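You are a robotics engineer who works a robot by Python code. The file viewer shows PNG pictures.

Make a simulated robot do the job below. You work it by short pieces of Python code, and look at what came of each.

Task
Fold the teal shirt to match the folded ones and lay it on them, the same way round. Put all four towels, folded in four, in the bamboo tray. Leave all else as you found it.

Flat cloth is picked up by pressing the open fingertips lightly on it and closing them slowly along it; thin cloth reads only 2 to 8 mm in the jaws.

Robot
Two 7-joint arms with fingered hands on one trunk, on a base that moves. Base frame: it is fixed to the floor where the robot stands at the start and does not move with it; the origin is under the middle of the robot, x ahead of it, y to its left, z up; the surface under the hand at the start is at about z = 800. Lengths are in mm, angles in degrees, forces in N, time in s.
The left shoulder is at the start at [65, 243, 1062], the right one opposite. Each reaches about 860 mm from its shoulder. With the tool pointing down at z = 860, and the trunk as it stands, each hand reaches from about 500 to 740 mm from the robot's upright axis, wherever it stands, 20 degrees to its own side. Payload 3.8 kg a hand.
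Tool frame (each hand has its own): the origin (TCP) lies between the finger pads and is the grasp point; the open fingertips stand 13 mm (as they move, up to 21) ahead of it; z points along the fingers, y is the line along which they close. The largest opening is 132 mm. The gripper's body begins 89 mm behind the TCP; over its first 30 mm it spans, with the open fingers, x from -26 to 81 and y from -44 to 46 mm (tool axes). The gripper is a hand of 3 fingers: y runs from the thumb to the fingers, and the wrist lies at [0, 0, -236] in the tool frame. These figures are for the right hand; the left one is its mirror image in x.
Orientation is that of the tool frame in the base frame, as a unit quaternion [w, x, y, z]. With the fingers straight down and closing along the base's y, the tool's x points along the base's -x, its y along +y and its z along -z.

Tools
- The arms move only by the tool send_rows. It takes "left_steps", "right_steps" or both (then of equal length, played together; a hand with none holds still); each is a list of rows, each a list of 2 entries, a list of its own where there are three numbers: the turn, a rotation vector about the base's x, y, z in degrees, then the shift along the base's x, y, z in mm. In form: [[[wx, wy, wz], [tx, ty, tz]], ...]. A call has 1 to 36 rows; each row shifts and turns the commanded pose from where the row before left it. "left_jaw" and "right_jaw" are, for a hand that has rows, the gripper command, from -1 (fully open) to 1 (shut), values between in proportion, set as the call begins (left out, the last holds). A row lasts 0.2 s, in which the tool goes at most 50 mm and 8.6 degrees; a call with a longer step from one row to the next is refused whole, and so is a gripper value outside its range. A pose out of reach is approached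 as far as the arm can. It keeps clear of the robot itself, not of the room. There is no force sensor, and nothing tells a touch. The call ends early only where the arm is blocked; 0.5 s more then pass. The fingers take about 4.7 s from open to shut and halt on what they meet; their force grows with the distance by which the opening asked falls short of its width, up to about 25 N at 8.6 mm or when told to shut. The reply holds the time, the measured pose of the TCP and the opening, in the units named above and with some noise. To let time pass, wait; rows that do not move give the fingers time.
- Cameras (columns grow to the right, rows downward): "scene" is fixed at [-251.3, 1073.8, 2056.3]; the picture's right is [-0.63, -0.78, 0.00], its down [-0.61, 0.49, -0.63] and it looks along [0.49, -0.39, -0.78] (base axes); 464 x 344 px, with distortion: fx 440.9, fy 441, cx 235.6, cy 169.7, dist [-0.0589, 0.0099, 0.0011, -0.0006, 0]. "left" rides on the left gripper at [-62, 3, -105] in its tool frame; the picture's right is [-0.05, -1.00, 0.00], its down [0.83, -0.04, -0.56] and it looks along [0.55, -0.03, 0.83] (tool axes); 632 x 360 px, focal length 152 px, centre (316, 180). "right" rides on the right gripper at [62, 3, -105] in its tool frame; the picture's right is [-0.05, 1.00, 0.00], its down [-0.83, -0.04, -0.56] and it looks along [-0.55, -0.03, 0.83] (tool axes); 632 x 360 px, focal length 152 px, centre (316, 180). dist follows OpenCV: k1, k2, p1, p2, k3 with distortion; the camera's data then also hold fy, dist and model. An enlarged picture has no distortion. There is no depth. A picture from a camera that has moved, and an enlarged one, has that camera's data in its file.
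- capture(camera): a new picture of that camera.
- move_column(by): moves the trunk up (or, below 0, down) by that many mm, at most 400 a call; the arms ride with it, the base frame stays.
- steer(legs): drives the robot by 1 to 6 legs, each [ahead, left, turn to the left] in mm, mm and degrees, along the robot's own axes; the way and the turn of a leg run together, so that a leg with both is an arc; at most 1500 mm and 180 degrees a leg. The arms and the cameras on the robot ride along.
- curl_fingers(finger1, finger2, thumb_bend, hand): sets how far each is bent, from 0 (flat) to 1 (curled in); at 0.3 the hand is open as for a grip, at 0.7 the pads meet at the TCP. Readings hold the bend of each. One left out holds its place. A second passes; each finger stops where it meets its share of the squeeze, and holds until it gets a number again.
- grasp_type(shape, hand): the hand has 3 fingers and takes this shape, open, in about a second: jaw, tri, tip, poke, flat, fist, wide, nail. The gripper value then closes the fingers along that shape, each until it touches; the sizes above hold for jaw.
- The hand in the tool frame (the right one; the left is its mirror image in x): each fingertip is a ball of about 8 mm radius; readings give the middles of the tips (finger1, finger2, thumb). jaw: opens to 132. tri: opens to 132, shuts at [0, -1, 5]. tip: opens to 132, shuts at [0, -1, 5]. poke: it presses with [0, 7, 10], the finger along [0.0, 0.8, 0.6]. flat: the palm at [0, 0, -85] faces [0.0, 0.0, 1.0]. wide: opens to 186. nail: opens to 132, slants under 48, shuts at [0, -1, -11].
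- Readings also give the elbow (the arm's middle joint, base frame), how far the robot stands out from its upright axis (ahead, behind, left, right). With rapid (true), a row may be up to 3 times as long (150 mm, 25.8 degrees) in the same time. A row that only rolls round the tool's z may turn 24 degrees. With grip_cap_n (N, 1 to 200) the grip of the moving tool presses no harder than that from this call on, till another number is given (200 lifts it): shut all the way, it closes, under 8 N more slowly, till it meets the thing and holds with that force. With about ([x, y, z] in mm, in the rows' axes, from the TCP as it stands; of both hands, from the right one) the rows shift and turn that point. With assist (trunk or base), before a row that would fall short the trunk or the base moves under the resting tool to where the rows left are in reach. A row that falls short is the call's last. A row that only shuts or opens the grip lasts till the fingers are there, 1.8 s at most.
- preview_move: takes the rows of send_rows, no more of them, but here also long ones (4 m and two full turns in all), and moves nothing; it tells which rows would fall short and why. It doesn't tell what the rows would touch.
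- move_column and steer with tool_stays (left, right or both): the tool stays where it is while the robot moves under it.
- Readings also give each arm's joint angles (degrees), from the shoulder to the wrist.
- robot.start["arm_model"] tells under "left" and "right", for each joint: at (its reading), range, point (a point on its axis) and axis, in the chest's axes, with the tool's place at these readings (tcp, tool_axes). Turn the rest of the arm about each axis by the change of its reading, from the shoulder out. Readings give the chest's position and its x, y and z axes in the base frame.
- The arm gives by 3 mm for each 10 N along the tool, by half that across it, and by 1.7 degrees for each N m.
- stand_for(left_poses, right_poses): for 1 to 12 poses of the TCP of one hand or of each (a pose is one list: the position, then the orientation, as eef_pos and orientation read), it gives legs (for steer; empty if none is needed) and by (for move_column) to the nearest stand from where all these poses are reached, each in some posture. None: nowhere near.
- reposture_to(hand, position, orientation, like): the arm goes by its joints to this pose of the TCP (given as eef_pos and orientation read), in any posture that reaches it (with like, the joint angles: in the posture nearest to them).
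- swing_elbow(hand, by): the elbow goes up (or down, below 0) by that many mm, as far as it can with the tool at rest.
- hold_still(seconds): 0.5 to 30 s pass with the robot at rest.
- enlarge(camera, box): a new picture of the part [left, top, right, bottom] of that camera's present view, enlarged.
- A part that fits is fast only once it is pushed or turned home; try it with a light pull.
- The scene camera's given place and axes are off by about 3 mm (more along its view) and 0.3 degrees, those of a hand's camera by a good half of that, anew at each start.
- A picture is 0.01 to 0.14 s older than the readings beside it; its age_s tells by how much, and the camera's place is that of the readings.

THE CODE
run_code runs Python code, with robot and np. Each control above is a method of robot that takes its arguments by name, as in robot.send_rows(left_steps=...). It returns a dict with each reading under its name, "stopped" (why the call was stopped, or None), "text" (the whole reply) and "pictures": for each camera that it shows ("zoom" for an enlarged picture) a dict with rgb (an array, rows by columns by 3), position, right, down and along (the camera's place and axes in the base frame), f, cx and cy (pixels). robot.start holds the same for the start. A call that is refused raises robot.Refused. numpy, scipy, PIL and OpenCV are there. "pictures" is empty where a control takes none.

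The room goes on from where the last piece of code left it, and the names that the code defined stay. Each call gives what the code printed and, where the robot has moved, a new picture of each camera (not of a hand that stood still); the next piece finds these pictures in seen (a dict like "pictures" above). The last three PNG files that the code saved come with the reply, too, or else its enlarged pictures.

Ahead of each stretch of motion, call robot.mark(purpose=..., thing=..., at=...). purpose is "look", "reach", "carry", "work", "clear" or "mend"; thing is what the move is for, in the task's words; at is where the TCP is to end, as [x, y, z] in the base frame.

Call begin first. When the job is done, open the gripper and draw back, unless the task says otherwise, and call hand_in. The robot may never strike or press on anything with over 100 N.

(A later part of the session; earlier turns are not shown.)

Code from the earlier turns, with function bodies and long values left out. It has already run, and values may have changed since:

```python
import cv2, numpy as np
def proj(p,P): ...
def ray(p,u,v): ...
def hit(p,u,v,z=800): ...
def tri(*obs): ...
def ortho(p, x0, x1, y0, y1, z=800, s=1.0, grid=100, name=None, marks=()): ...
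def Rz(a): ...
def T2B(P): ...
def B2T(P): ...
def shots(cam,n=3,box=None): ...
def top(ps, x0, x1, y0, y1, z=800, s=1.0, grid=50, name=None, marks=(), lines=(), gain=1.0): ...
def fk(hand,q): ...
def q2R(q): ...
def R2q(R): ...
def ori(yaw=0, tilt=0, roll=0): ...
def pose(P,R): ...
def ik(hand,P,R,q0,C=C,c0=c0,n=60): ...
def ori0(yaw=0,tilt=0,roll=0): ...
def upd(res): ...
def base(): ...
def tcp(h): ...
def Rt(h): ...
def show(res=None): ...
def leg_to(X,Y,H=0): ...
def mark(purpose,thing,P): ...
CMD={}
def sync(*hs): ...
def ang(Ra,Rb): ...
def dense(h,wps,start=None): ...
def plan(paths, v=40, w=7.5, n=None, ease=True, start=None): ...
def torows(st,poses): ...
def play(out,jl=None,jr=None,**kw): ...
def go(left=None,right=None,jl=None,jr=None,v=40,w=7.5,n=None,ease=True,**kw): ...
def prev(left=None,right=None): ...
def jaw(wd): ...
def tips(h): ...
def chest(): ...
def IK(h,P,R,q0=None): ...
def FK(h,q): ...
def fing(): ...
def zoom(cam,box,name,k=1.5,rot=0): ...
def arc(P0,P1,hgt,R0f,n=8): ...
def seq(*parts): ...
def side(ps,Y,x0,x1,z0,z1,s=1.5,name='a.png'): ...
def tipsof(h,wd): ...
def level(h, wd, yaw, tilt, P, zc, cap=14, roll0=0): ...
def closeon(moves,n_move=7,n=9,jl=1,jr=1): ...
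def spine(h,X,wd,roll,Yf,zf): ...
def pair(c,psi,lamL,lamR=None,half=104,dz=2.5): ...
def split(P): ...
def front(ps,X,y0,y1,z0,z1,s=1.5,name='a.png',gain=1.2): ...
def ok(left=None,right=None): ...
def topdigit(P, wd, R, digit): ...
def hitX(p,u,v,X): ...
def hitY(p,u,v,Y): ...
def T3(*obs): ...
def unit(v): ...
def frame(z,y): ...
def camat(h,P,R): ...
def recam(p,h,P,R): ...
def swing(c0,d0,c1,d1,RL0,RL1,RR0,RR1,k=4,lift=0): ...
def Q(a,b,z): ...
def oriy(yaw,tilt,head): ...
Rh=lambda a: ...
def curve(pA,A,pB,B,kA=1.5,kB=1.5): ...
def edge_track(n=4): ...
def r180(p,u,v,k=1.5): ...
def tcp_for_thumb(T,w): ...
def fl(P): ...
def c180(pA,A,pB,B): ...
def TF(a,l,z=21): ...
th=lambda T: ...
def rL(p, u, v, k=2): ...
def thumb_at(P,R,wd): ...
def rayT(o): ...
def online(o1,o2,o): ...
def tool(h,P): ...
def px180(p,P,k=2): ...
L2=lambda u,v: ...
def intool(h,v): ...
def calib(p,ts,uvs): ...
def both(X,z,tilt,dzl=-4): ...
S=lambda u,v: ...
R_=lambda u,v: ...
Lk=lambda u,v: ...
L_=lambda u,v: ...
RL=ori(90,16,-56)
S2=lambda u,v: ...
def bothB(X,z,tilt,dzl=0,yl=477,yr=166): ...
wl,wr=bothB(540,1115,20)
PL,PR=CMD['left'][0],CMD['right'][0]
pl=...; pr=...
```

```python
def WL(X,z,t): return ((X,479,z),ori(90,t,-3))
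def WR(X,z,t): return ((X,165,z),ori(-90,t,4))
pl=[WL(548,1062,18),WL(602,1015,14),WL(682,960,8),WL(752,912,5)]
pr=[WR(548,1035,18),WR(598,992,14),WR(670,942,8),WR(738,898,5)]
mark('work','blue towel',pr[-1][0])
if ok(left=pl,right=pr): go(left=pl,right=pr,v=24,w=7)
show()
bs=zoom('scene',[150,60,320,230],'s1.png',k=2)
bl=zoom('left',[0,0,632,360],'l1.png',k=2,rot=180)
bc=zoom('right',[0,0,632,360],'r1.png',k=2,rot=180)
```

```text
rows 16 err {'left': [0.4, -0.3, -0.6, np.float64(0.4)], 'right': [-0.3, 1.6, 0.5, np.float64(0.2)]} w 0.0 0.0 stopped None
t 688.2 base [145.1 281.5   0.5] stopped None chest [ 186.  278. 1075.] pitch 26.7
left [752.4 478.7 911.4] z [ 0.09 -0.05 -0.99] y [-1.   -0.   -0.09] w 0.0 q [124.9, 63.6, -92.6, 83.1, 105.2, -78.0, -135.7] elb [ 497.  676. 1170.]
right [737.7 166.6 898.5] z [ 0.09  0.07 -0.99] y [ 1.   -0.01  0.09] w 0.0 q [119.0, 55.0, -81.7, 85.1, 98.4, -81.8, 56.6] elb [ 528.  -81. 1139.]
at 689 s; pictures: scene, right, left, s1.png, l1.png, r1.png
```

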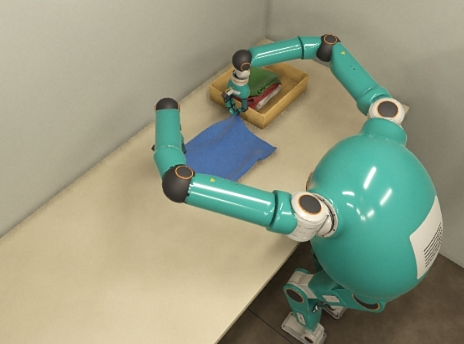

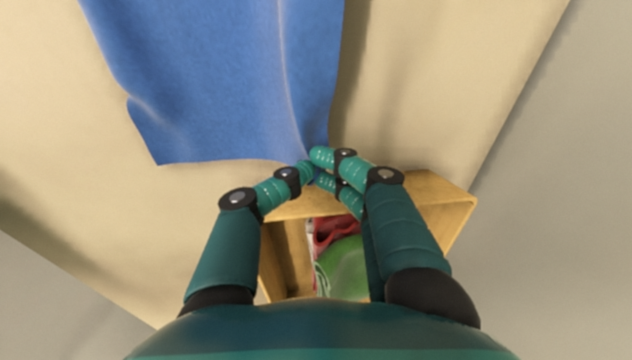

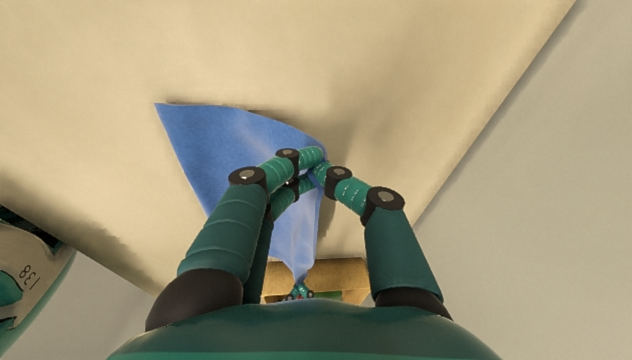

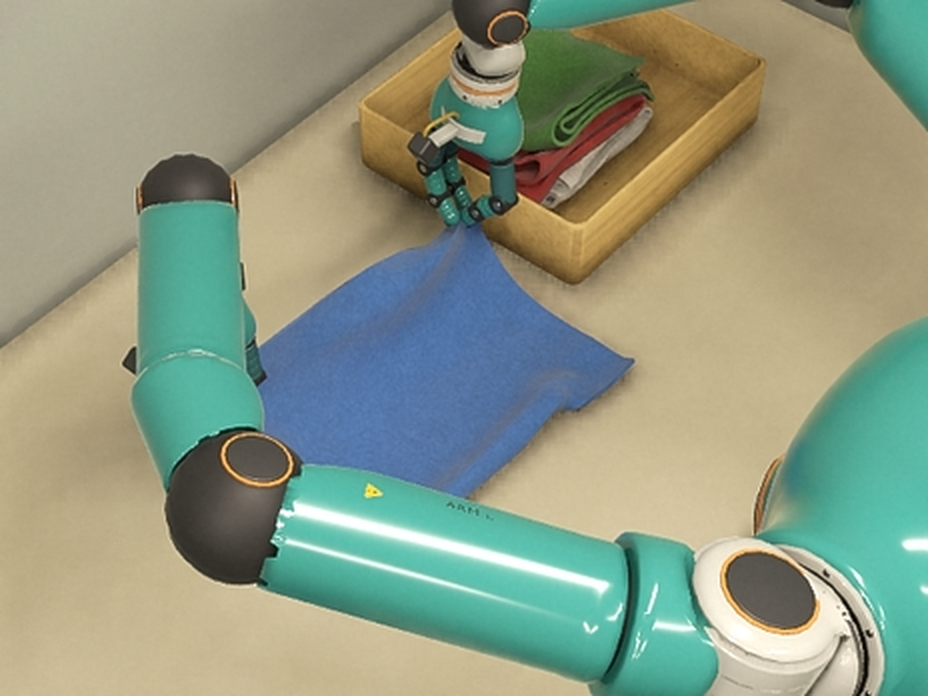

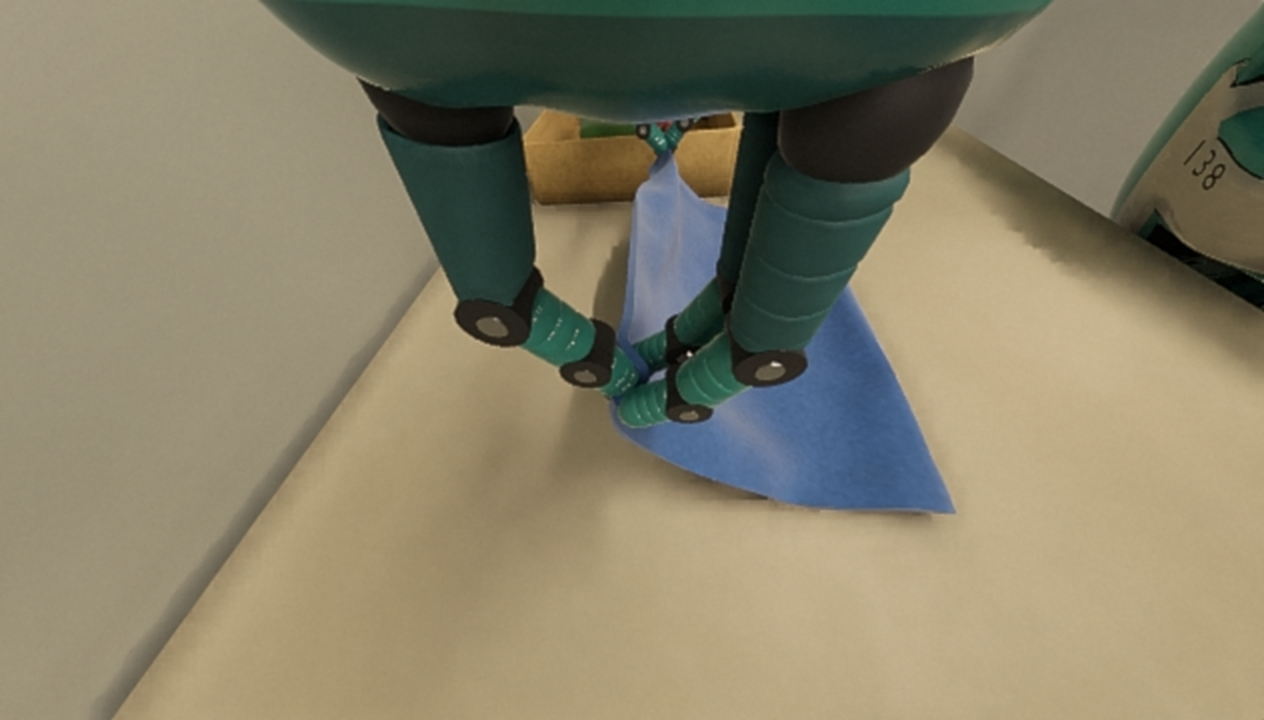

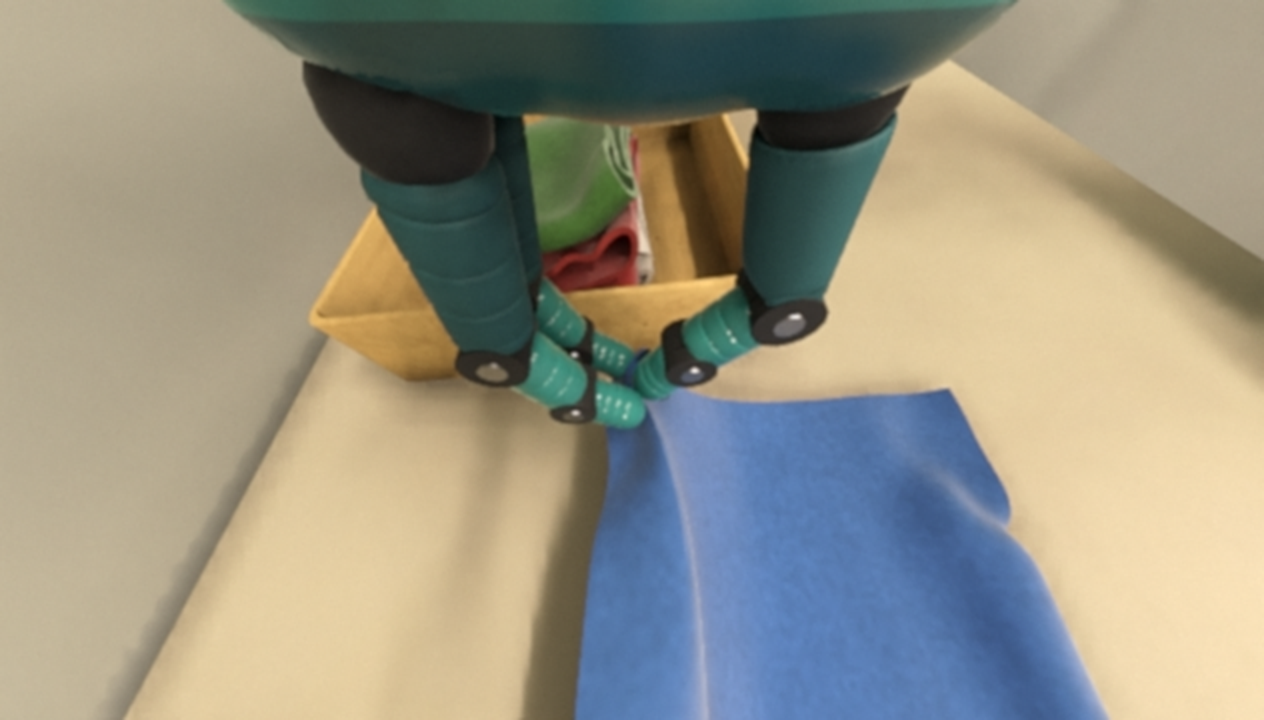

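```python
z1=zoom('scene',[225,135,285,190],'s1.png',k=2)
z2=zoom('right',[60,0,220,180],'r1.png',k=2,rot=180)
z3=zoom('left',[140,90,260,230],'l1.png',k=2,rot=180)
print('L corner',B2T(hit(*L_(954,513),804)).round(0),'hem',[B2T(hit(*L_(*uv),806)).round(0).tolist() for uv in [(915,420),(880,345),(852,290)]])
print('R corner',B2T(hit(*R_(950,390),804)).round(0),'hem',[B2T(hit(*R_(*uv),806)).round(0).tolist() for uv in [(1010,505),(1010,528),(1040,580),(1100,715)]])
```

```text
L corner [574. 502. 804.] hem [[570.0, 446.0, 806.0], [566.0, 381.0, 806.0], [564.0, 315.0, 806.0]]
R corner [532. 151. 804.] hem [[540.0, 220.0, 806.0], [547.0, 230.0, 806.0], [547.0, 252.0, 806.0], [555.0, 298.0, 806.0]]
at 689 s; pictures: s1.png, r1.png, l1.png
```

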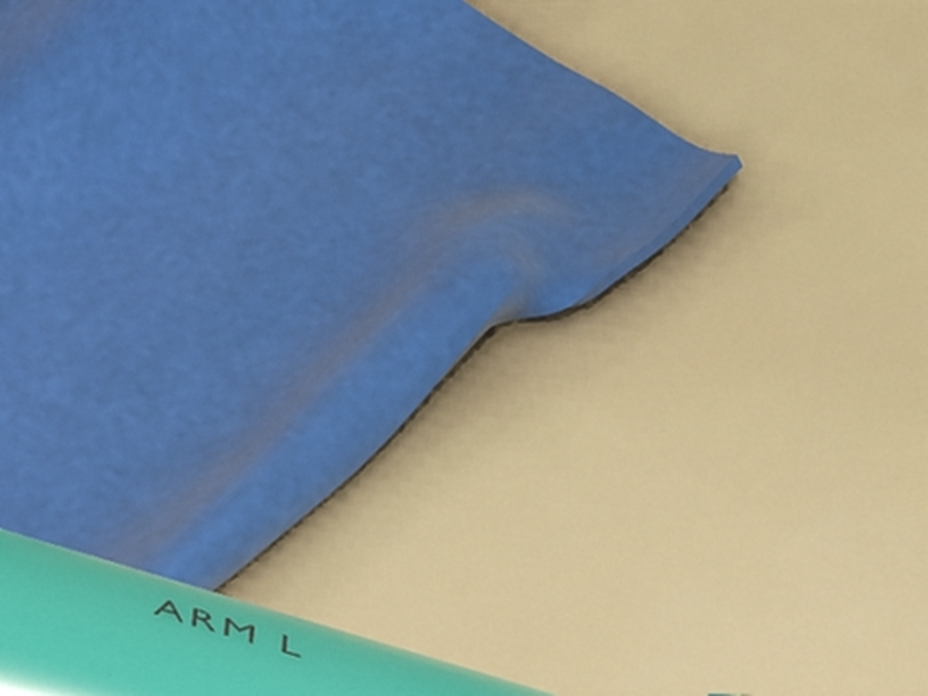

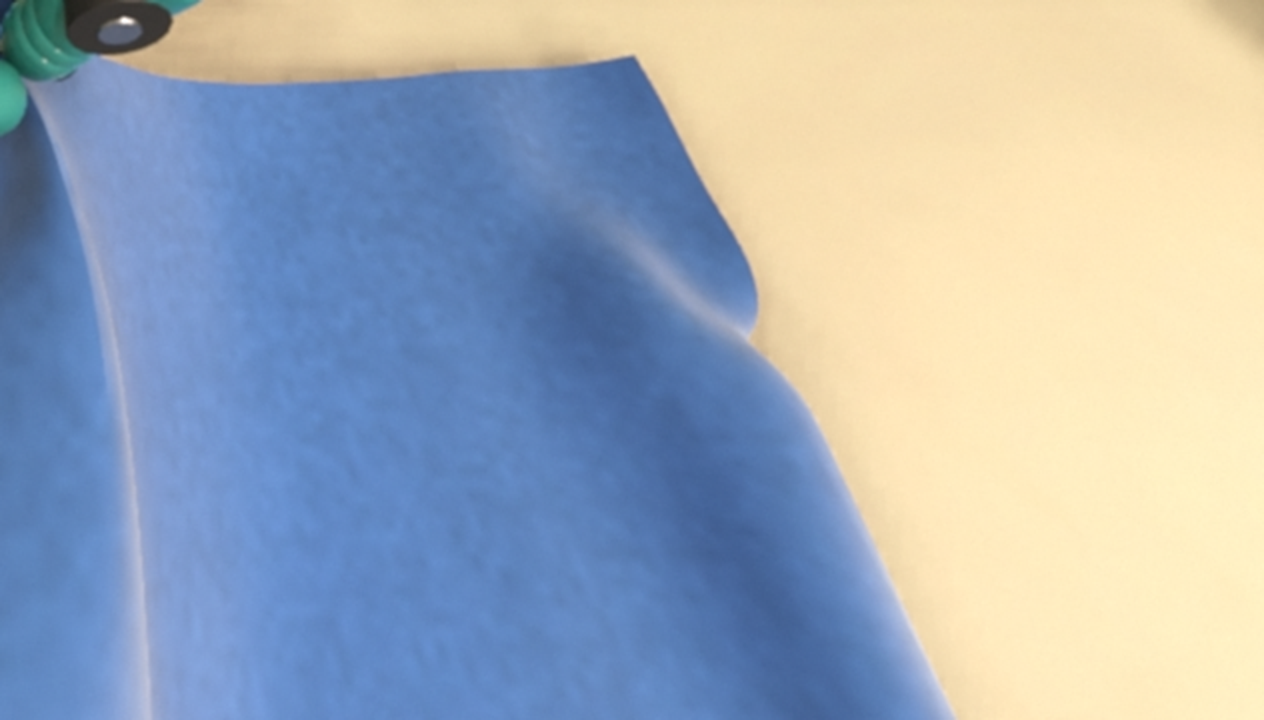

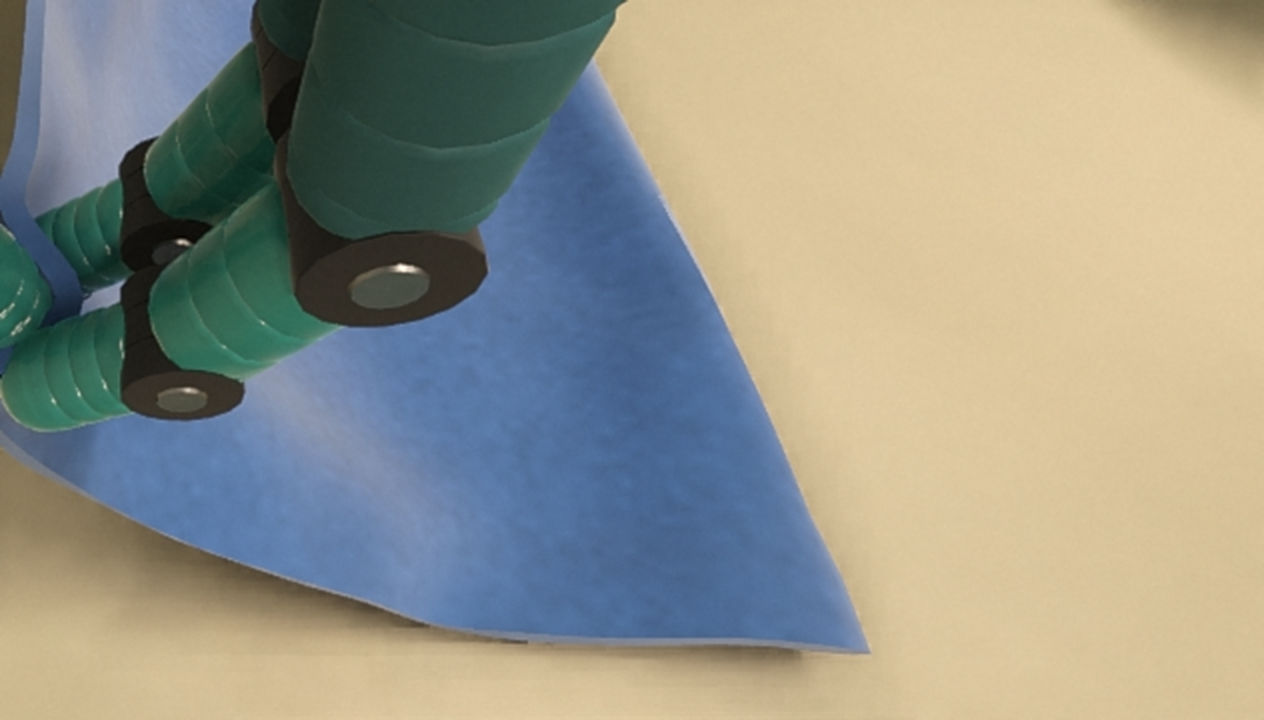

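```python
pl=[WL(820,910,14)];pr=[WR(816,897,14)]
mark('mend','blue towel',pr[-1][0])
if ok(left=pl,right=pr): go(left=pl,right=pr,v=14,w=7)
bs=zoom('scene',[150,60,320,230],'s1.png',k=2)
bl=zoom('left',[0,0,632,360],'l1.png',k=2,rot=180)
bc=zoom('right',[0,0,632,360],'r1.png',k=2,rot=180)
```

```text
rows 8 err {'left': [-0.4, -0.5, -1.0, np.float64(0.2)], 'right': [-0.3, 1.4, -0.3, np.float64(0.2)]} w 0.0 0.0 stopped None
at 691 s; pictures: scene, right, left, s1.png, l1.png, r1.png
```

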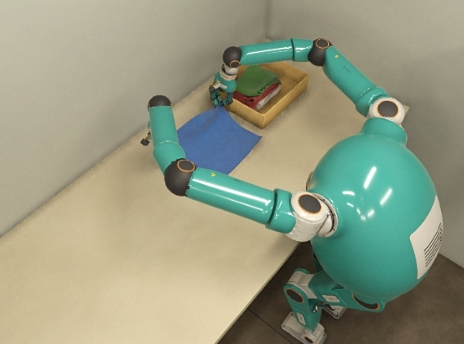

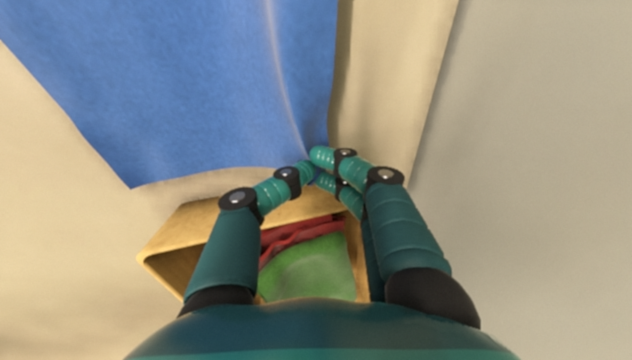

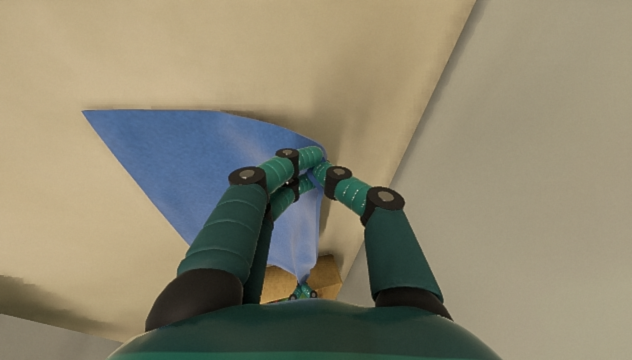

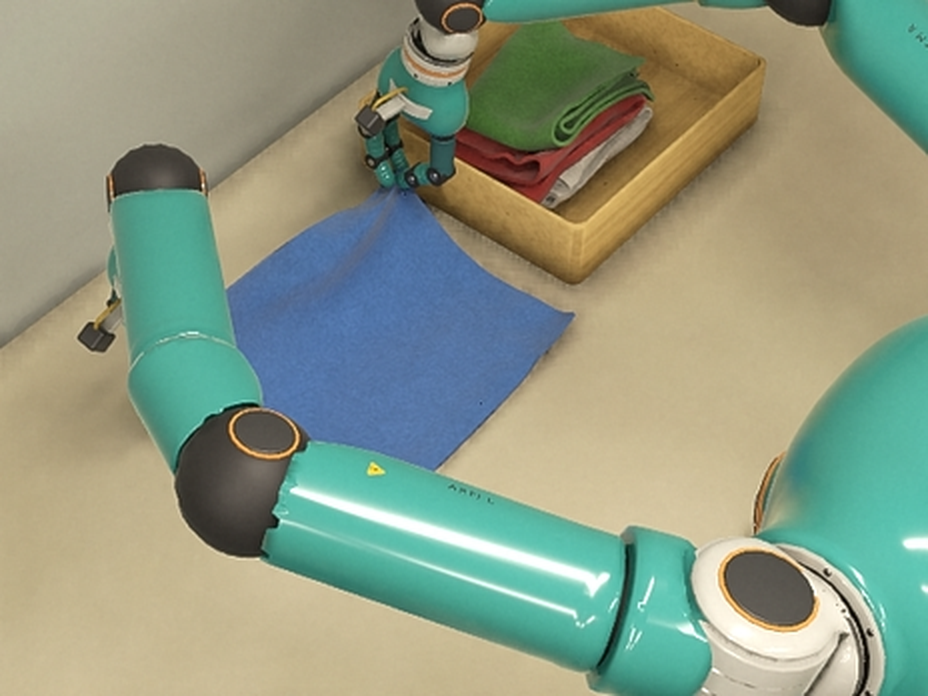

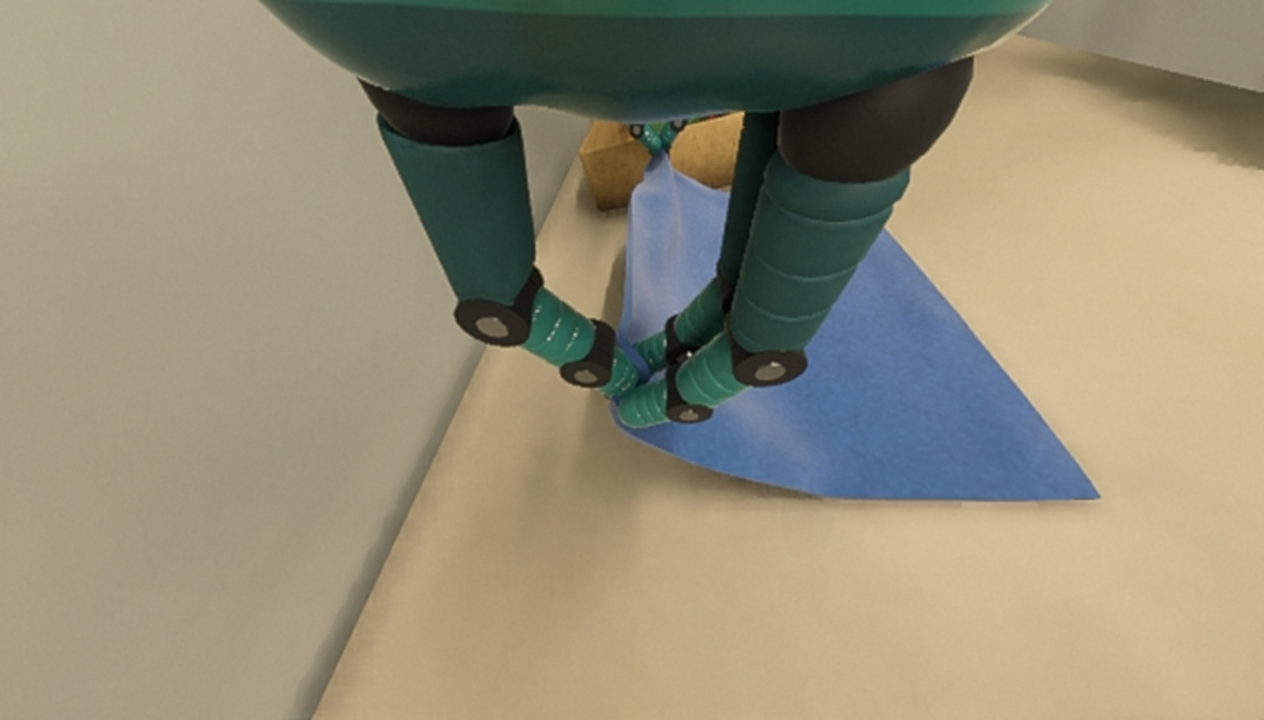

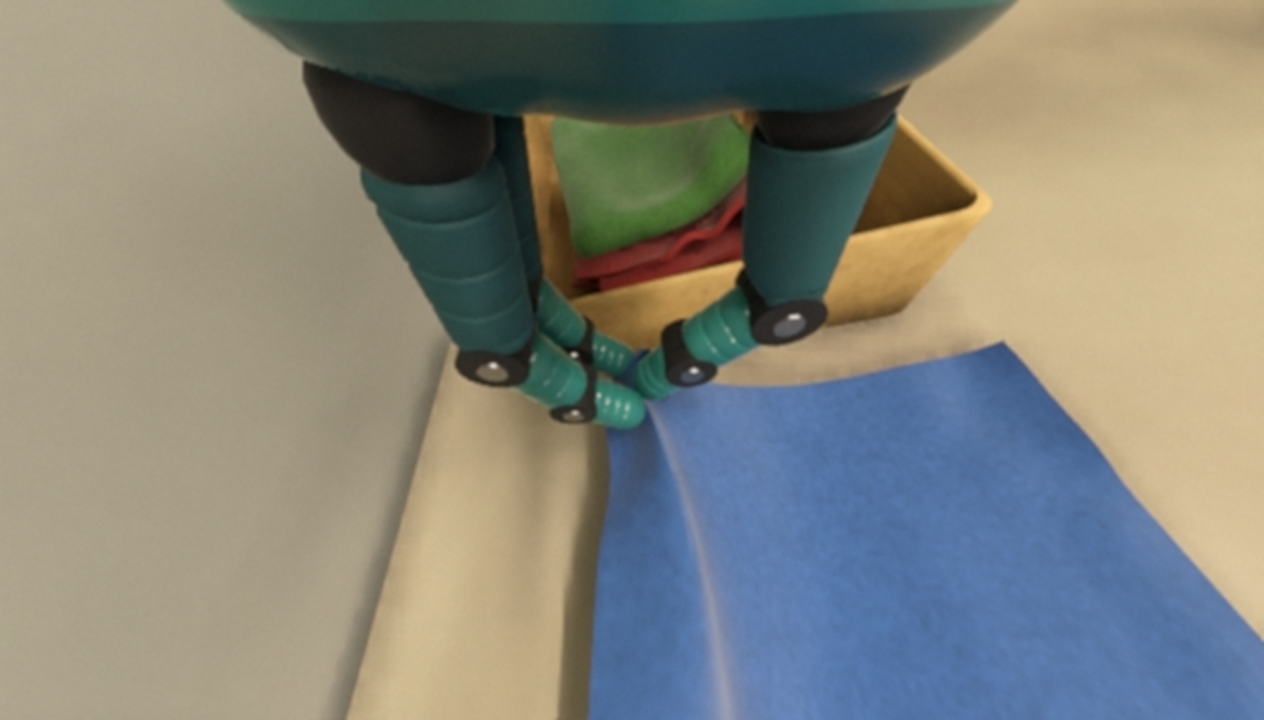

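```python
print('L corner',B2T(hit(*L_(1100,497),804)).round(0),'hem',[B2T(hit(*L_(*uv),804)).round(0).tolist() for uv in [(1020,395),(950,305),(890,233)]],'side',B2T(hit(*L_(850,498),804)).round(0))
print('R corner',B2T(hit(*R_(1003,342),806)).round(0),'hem',[B2T(hit(*R_(*uv),804)).round(0).tolist() for uv in [(1095,445),(1170,540),(1262,640)]],'side',B2T(hit(*R_(860,376),806)).round(0))
print([B2T(hit(*S(*uv),804)).round(0).tolist() for uv in [(574,315),(500,400),(438,467)]])
```

```text
L corner [615. 498. 804.] hem [[614.0, 443.0, 804.0], [613.0, 368.0, 804.0], [614.0, 274.0, 804.0]] side [719. 500. 804.]
R corner [611. 140. 806.] hem [[607.0, 200.0, 804.0], [608.0, 240.0, 804.0], [605.0, 272.0, 804.0]] side [690. 148. 806.]
[[635.0, 131.0, 804.0], [624.0, 258.0, 804.0], [618.0, 354.0, 804.0]]
at 691 s; pictures: none, as the robot has not moved
```

```python
def WL(X,z,t,y=482): return ((X,y,z),ori(90,t,-3))
def WR(X,z,t,y=163): return ((X,y,z),ori(-90,t,4))
pl=[WL(765,914,16),WL(695,880,23),WL(634,835,30)]
pr=[WR(774,904,16),WR(710,877,23),WR(650,837,30)]
mark('work','blue towel',pr[-1][0])
if ok(left=pl,right=pr): go(left=pl,right=pr,v=20,w=7)
show();fing()
bs=zoom('scene',[140,70,300,220],'s1.png',k=2)
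bl=zoom('left',[116,40,516,300],'l1.png',k=2,rot=180)
bc=zoom('right',[66,0,566,260],'r1.png',k=2,rot=180)
```

```text
rows 13 err {'left': [-0.2, -0.6, 0.0, np.float64(0.2)], 'right': [-0.3, 1.6, -0.5, np.float64(0.2)]} w 0.0 0.0 stopped None
t 694.1 base [145.1 281.5   0.5] stopped None chest [ 186.  278. 1074.] pitch 26.8
left [633.8 481.4 835. ] z [ 0.5  -0.05 -0.86] y [-0.87 -0.03 -0.5 ] w 0.0 q [117.1, 81.5, -99.4, 136.1, 54.7, -63.3, -87.0] elb [ 431.  758. 1148.]
right [649.7 164.6 836.5] z [ 0.5   0.06 -0.87] y [ 0.87 -0.03  0.5 ] w 0.0 q [112.6, 65.1, -88.4, 129.4, 57.0, -73.7, 99.1] elb [ 501. -137. 1118.]
left [[-12.1, 2.7, 4.5], [12.0, 3.8, 6.0], [-0.2, -3.6, 4.4]] [0.72, 0.71, 0.7] tipz [829.1 828.6 833. ]
right [[11.7, 3.4, 5.0], [-12.4, 5.6, 4.6], [0.6, -8.2, 2.7]] [0.72, 0.71, 0.69] tipz [834.6 834.5 830.1]
at 694 s; pictures: scene, right, left, s1.png, l1.png, r1.png
```

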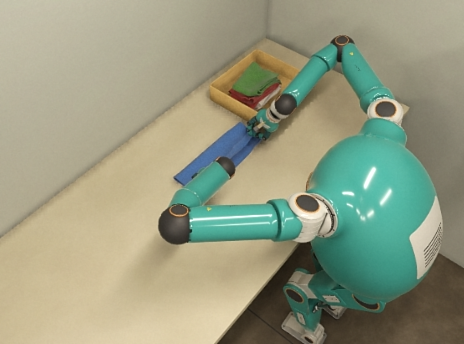

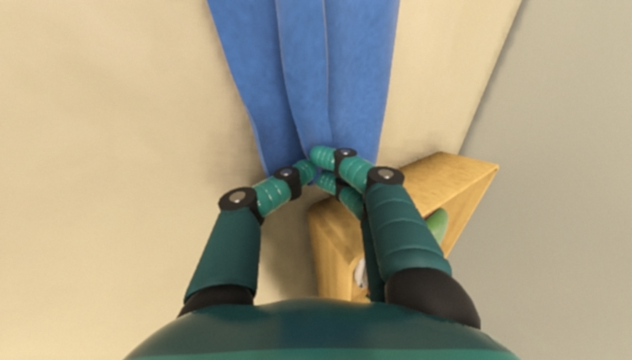

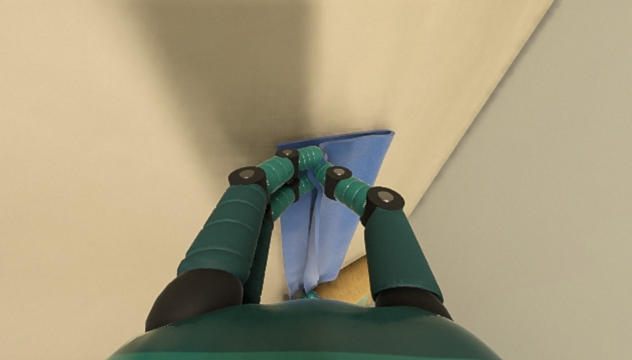

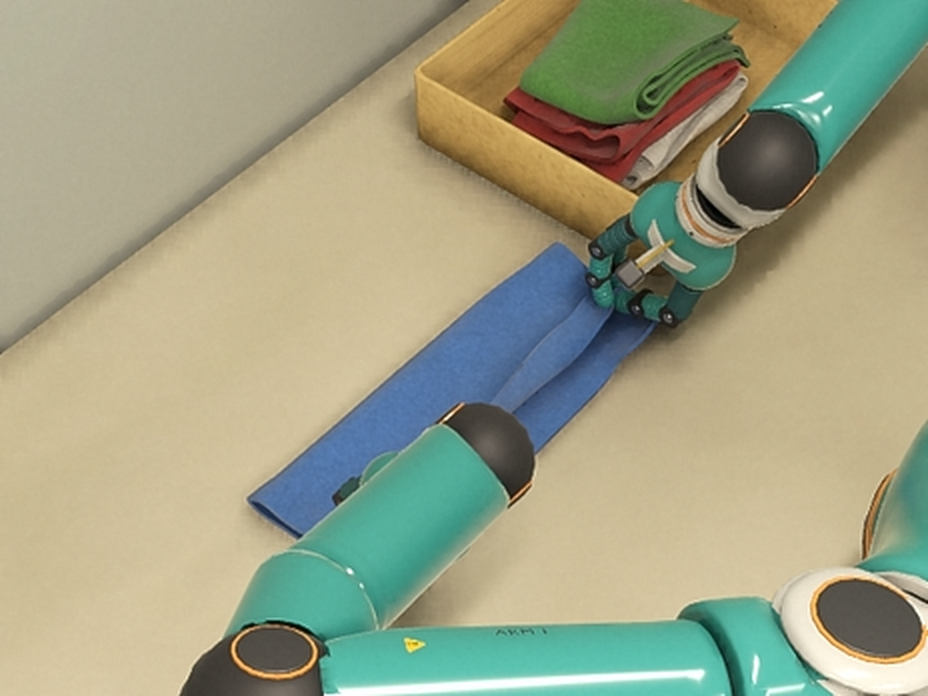

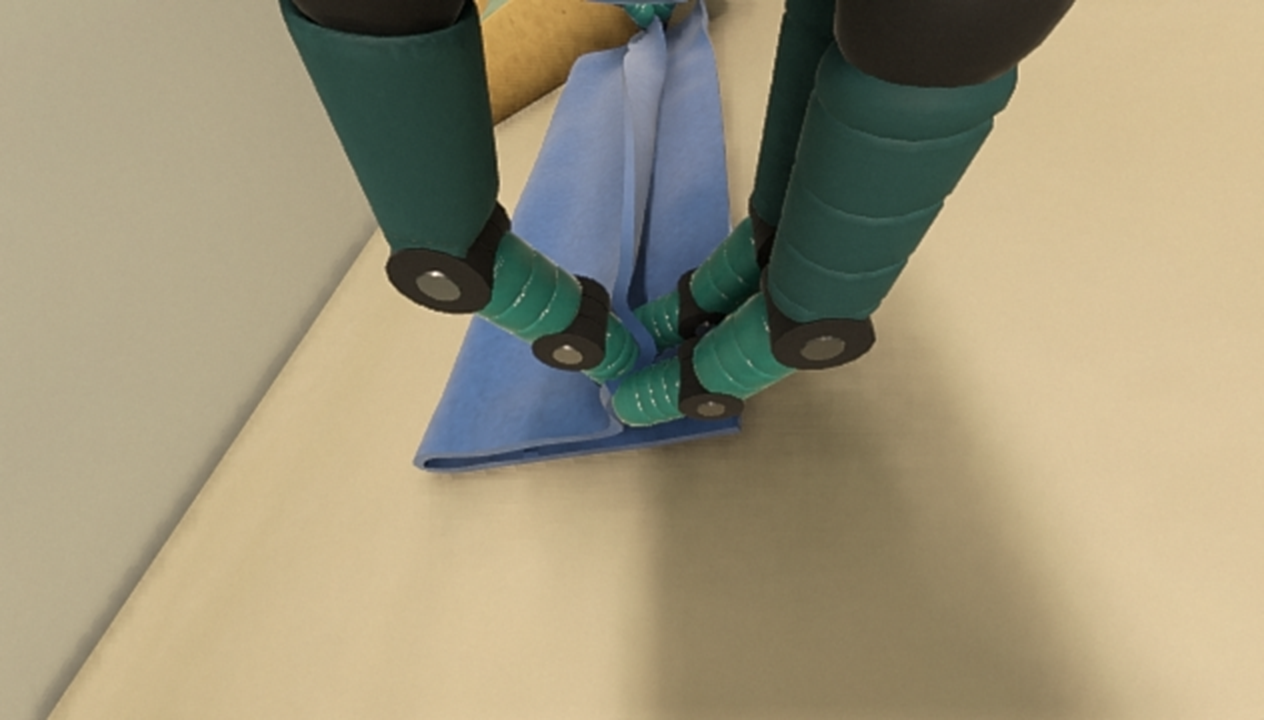

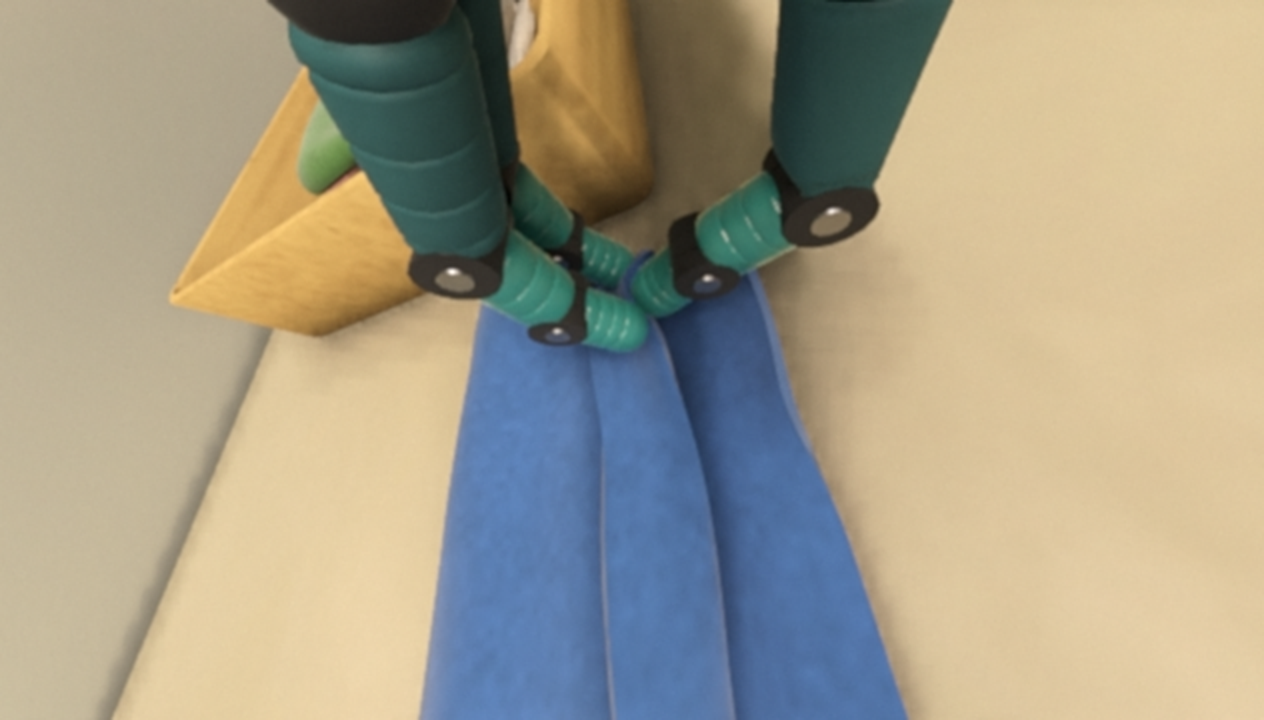

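```python
print('L crease',B2T(hit(*L_(415,463),810)).round(0),'hem',B2T(hit(*L_(740,428),804)).round(0))
print('R crease',[B2T(hit(*R_(*uv),812)).round(0).tolist() for uv in [(483,308),(452,480),(420,715)]],'hem',[B2T(hit(*R_(*uv),804)).round(0).tolist() for uv in [(758,275),(810,450),(905,710)]])
print('curl fold',[B2T(hit(*R_(*uv),822)).round(0).tolist() for uv in [(680,390),(710,520),(733,710)]],'edge',[B2T(hit(*R_(*uv),835)).round(0).tolist() for uv in [(590,360),(603,450),(610,710)]])
print(T3(S(527,355),R_(603,440)),T3(S(249,497),L_(415,463)),T3(S(556,243),L_(578,58)))
```

```text
L crease [756. 492. 810.] hem [612. 494. 804.]
R crease [[745.0, 136.0, 812.0], [751.0, 211.0, 812.0], [752.0, 277.0, 812.0]] hem [[615.0, 159.0, 804.0], [615.0, 215.0, 804.0], [611.0, 265.0, 804.0]]
curl fold [[643.0, 196.0, 822.0], [641.0, 228.0, 822.0], [642.0, 262.0, 822.0]] edge [[666.0, 184.0, 835.0], [663.0, 210.0, 835.0], [664.0, 259.0, 835.0]]
(array([724.4, 196. , 740.8]), array([0.9, 0.9])) (array([761.6, 490.9, 806.2]), array([0.8, 0.8])) (array([730.1, 141.3, 826.7]), array([7.2, 7.2]))
at 694 s; pictures: none, as the robot has not moved
```

```python
pl=[WL(622,837,30),WL(590,845,24)]
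pr=[WR(640,837,28),WR(596,836,18)]
mark('clear','blue towel',pr[-1][0])
if ok(left=pl,right=pr): go(left=pl,right=pr,jl=jaw(40),jr=jaw(42),n=10)
fing()
bs=zoom('scene',[160,90,290,205],'s1.png',k=2)
bl=zoom('left',[116,40,516,300],'l1.png',k=2,rot=180)
bc=zoom('right',[66,0,566,260],'r1.png',k=2,rot=180)
```

```text
rows 10 err {'left': [0.0, -0.1, -0.1, np.float64(0.3)], 'right': [0.0, 2.0, 0.2, np.float64(0.2)]} w 41.2 42.5 stopped None
left [[-11.9, 28.1, 5.2], [11.5, 29.2, 5.6], [0.1, -29.1, 3.9]] [0.58, 0.58, 0.58] tipz [828.  828.4 853.3]
right [[11.2, 29.3, 4.9], [-11.2, 28.8, 4.7], [-0.7, -29.7, 4.1]] [0.57, 0.57, 0.57] tipz [841.4 839.8 823.1]
at 697 s; pictures: scene, right, left, s1.png, l1.png, r1.png
```

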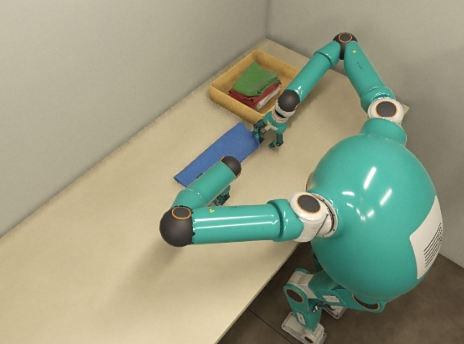

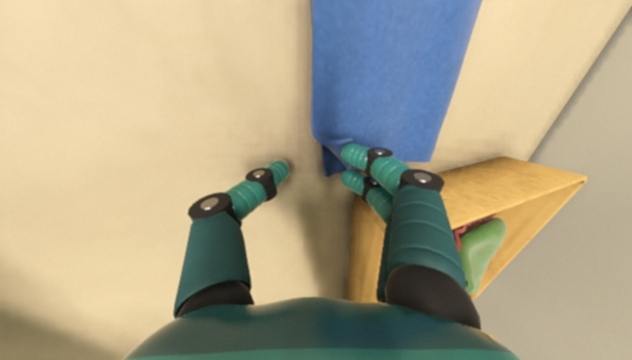

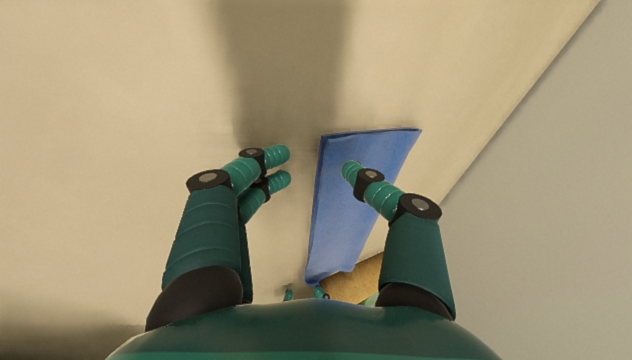

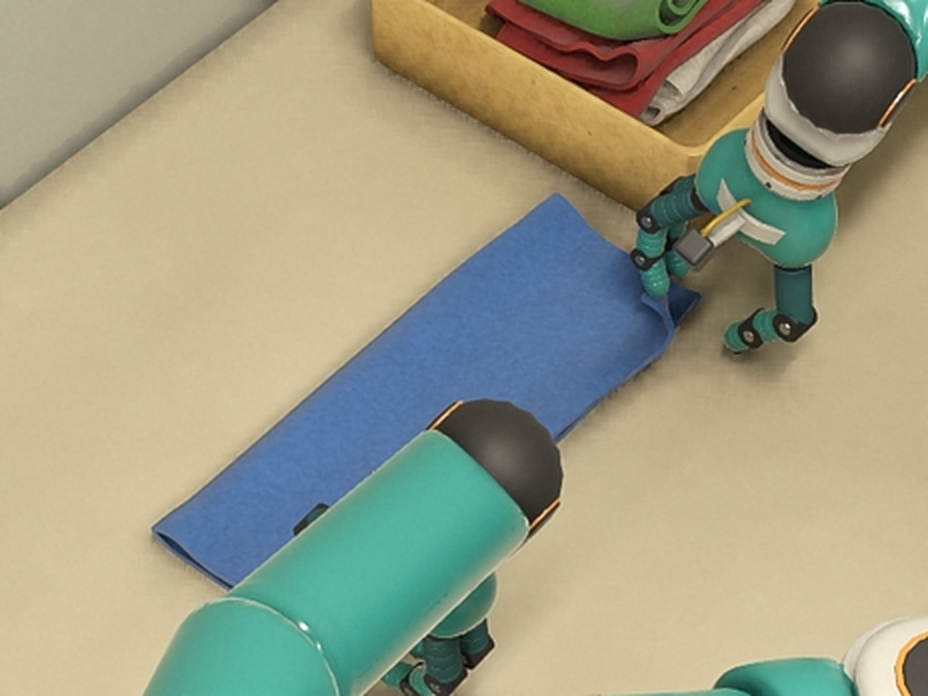

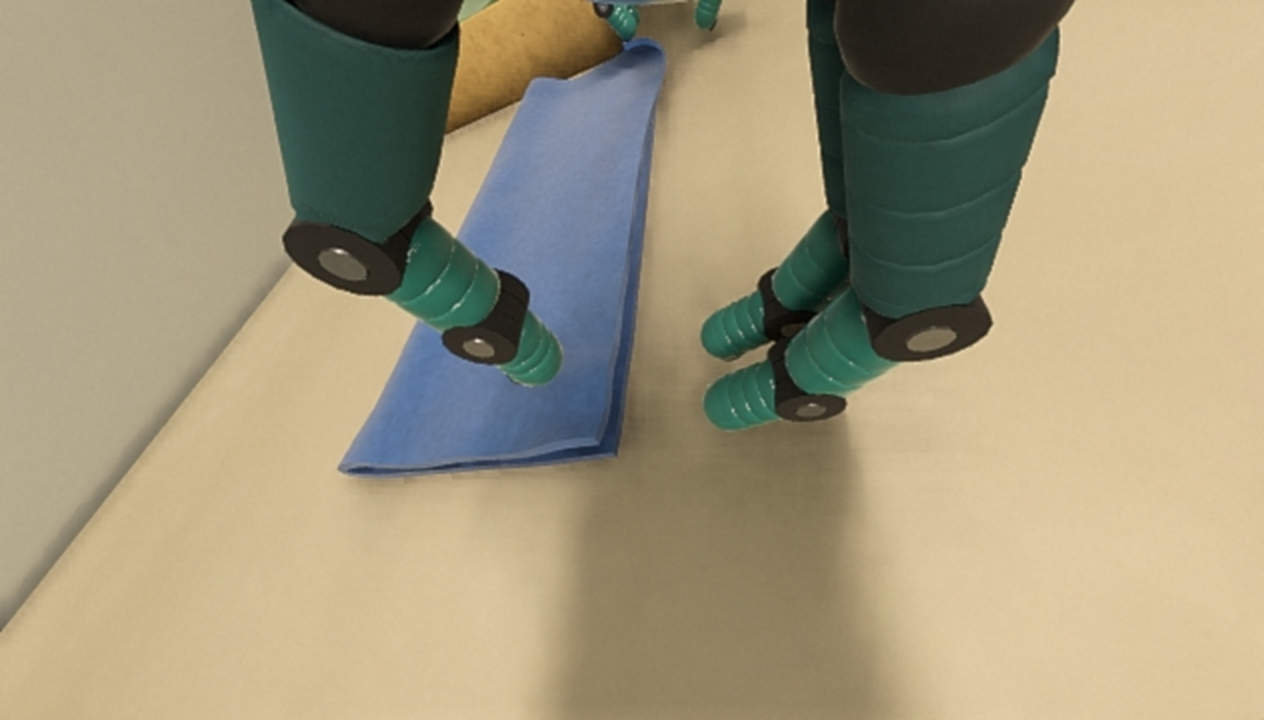

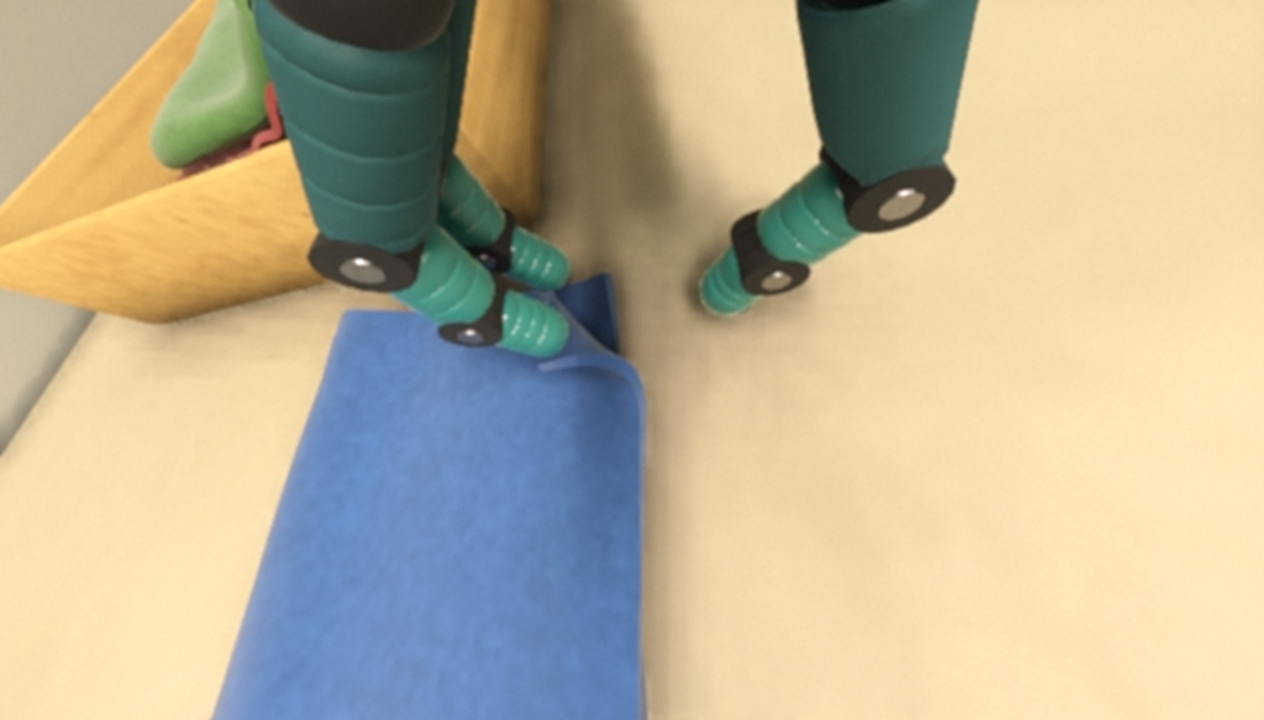

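```python
R0=ori(0,5,1)
p=[((578,163,850),ori(-88,14,4)),((600,225,890),ori(-55,10,3)),((679,321,860),R0)]
print(ok(right=p+[((683,321,819),R0),((690,310,1000),R0),((785,150,1060),ori(0,4,10)),((790,-36,1020),ori(0,4,30)),((792,-110,935),ori(0,12,40))]))
mark('reach','blue towel',(683,321,820))
go(right=p,v=32)
show()
bs=zoom('scene',[160,90,290,205],'s1.png',k=2)
bl=zoom('left',[116,40,516,300],'l1.png',k=2,rot=180)
bc=zoom('right',[0,0,632,260],'r1.png',k=2,rot=180)
```

```text
True
rows 15 err {'right': [-0.2, 1.9, 0.5, np.float64(0.3)]} w 41.2 42.5 stopped None
t 700.0 base [145.1 281.5   0.5] stopped None chest [ 186.  278. 1074.] pitch 26.8
left [590.  481.9 844.9] z [ 0.41 -0.05 -0.91] y [-0.91 -0.02 -0.41] w 41.2 q [121.0, 84.4, -99.8, 141.1, 63.7, -65.2, -88.7] elb [ 418.  765. 1162.]
right [678.8 322.9 860.5] z [ 0.09  0.01 -1.  ] y [0.   1.   0.01] w 42.5 q [122.2, 33.0, -84.1, 82.4, 94.5, -81.4, -13.9] elb [ 555.   40. 1125.]
at 700 s; pictures: scene, right, s1.png, l1.png, r1.png
```

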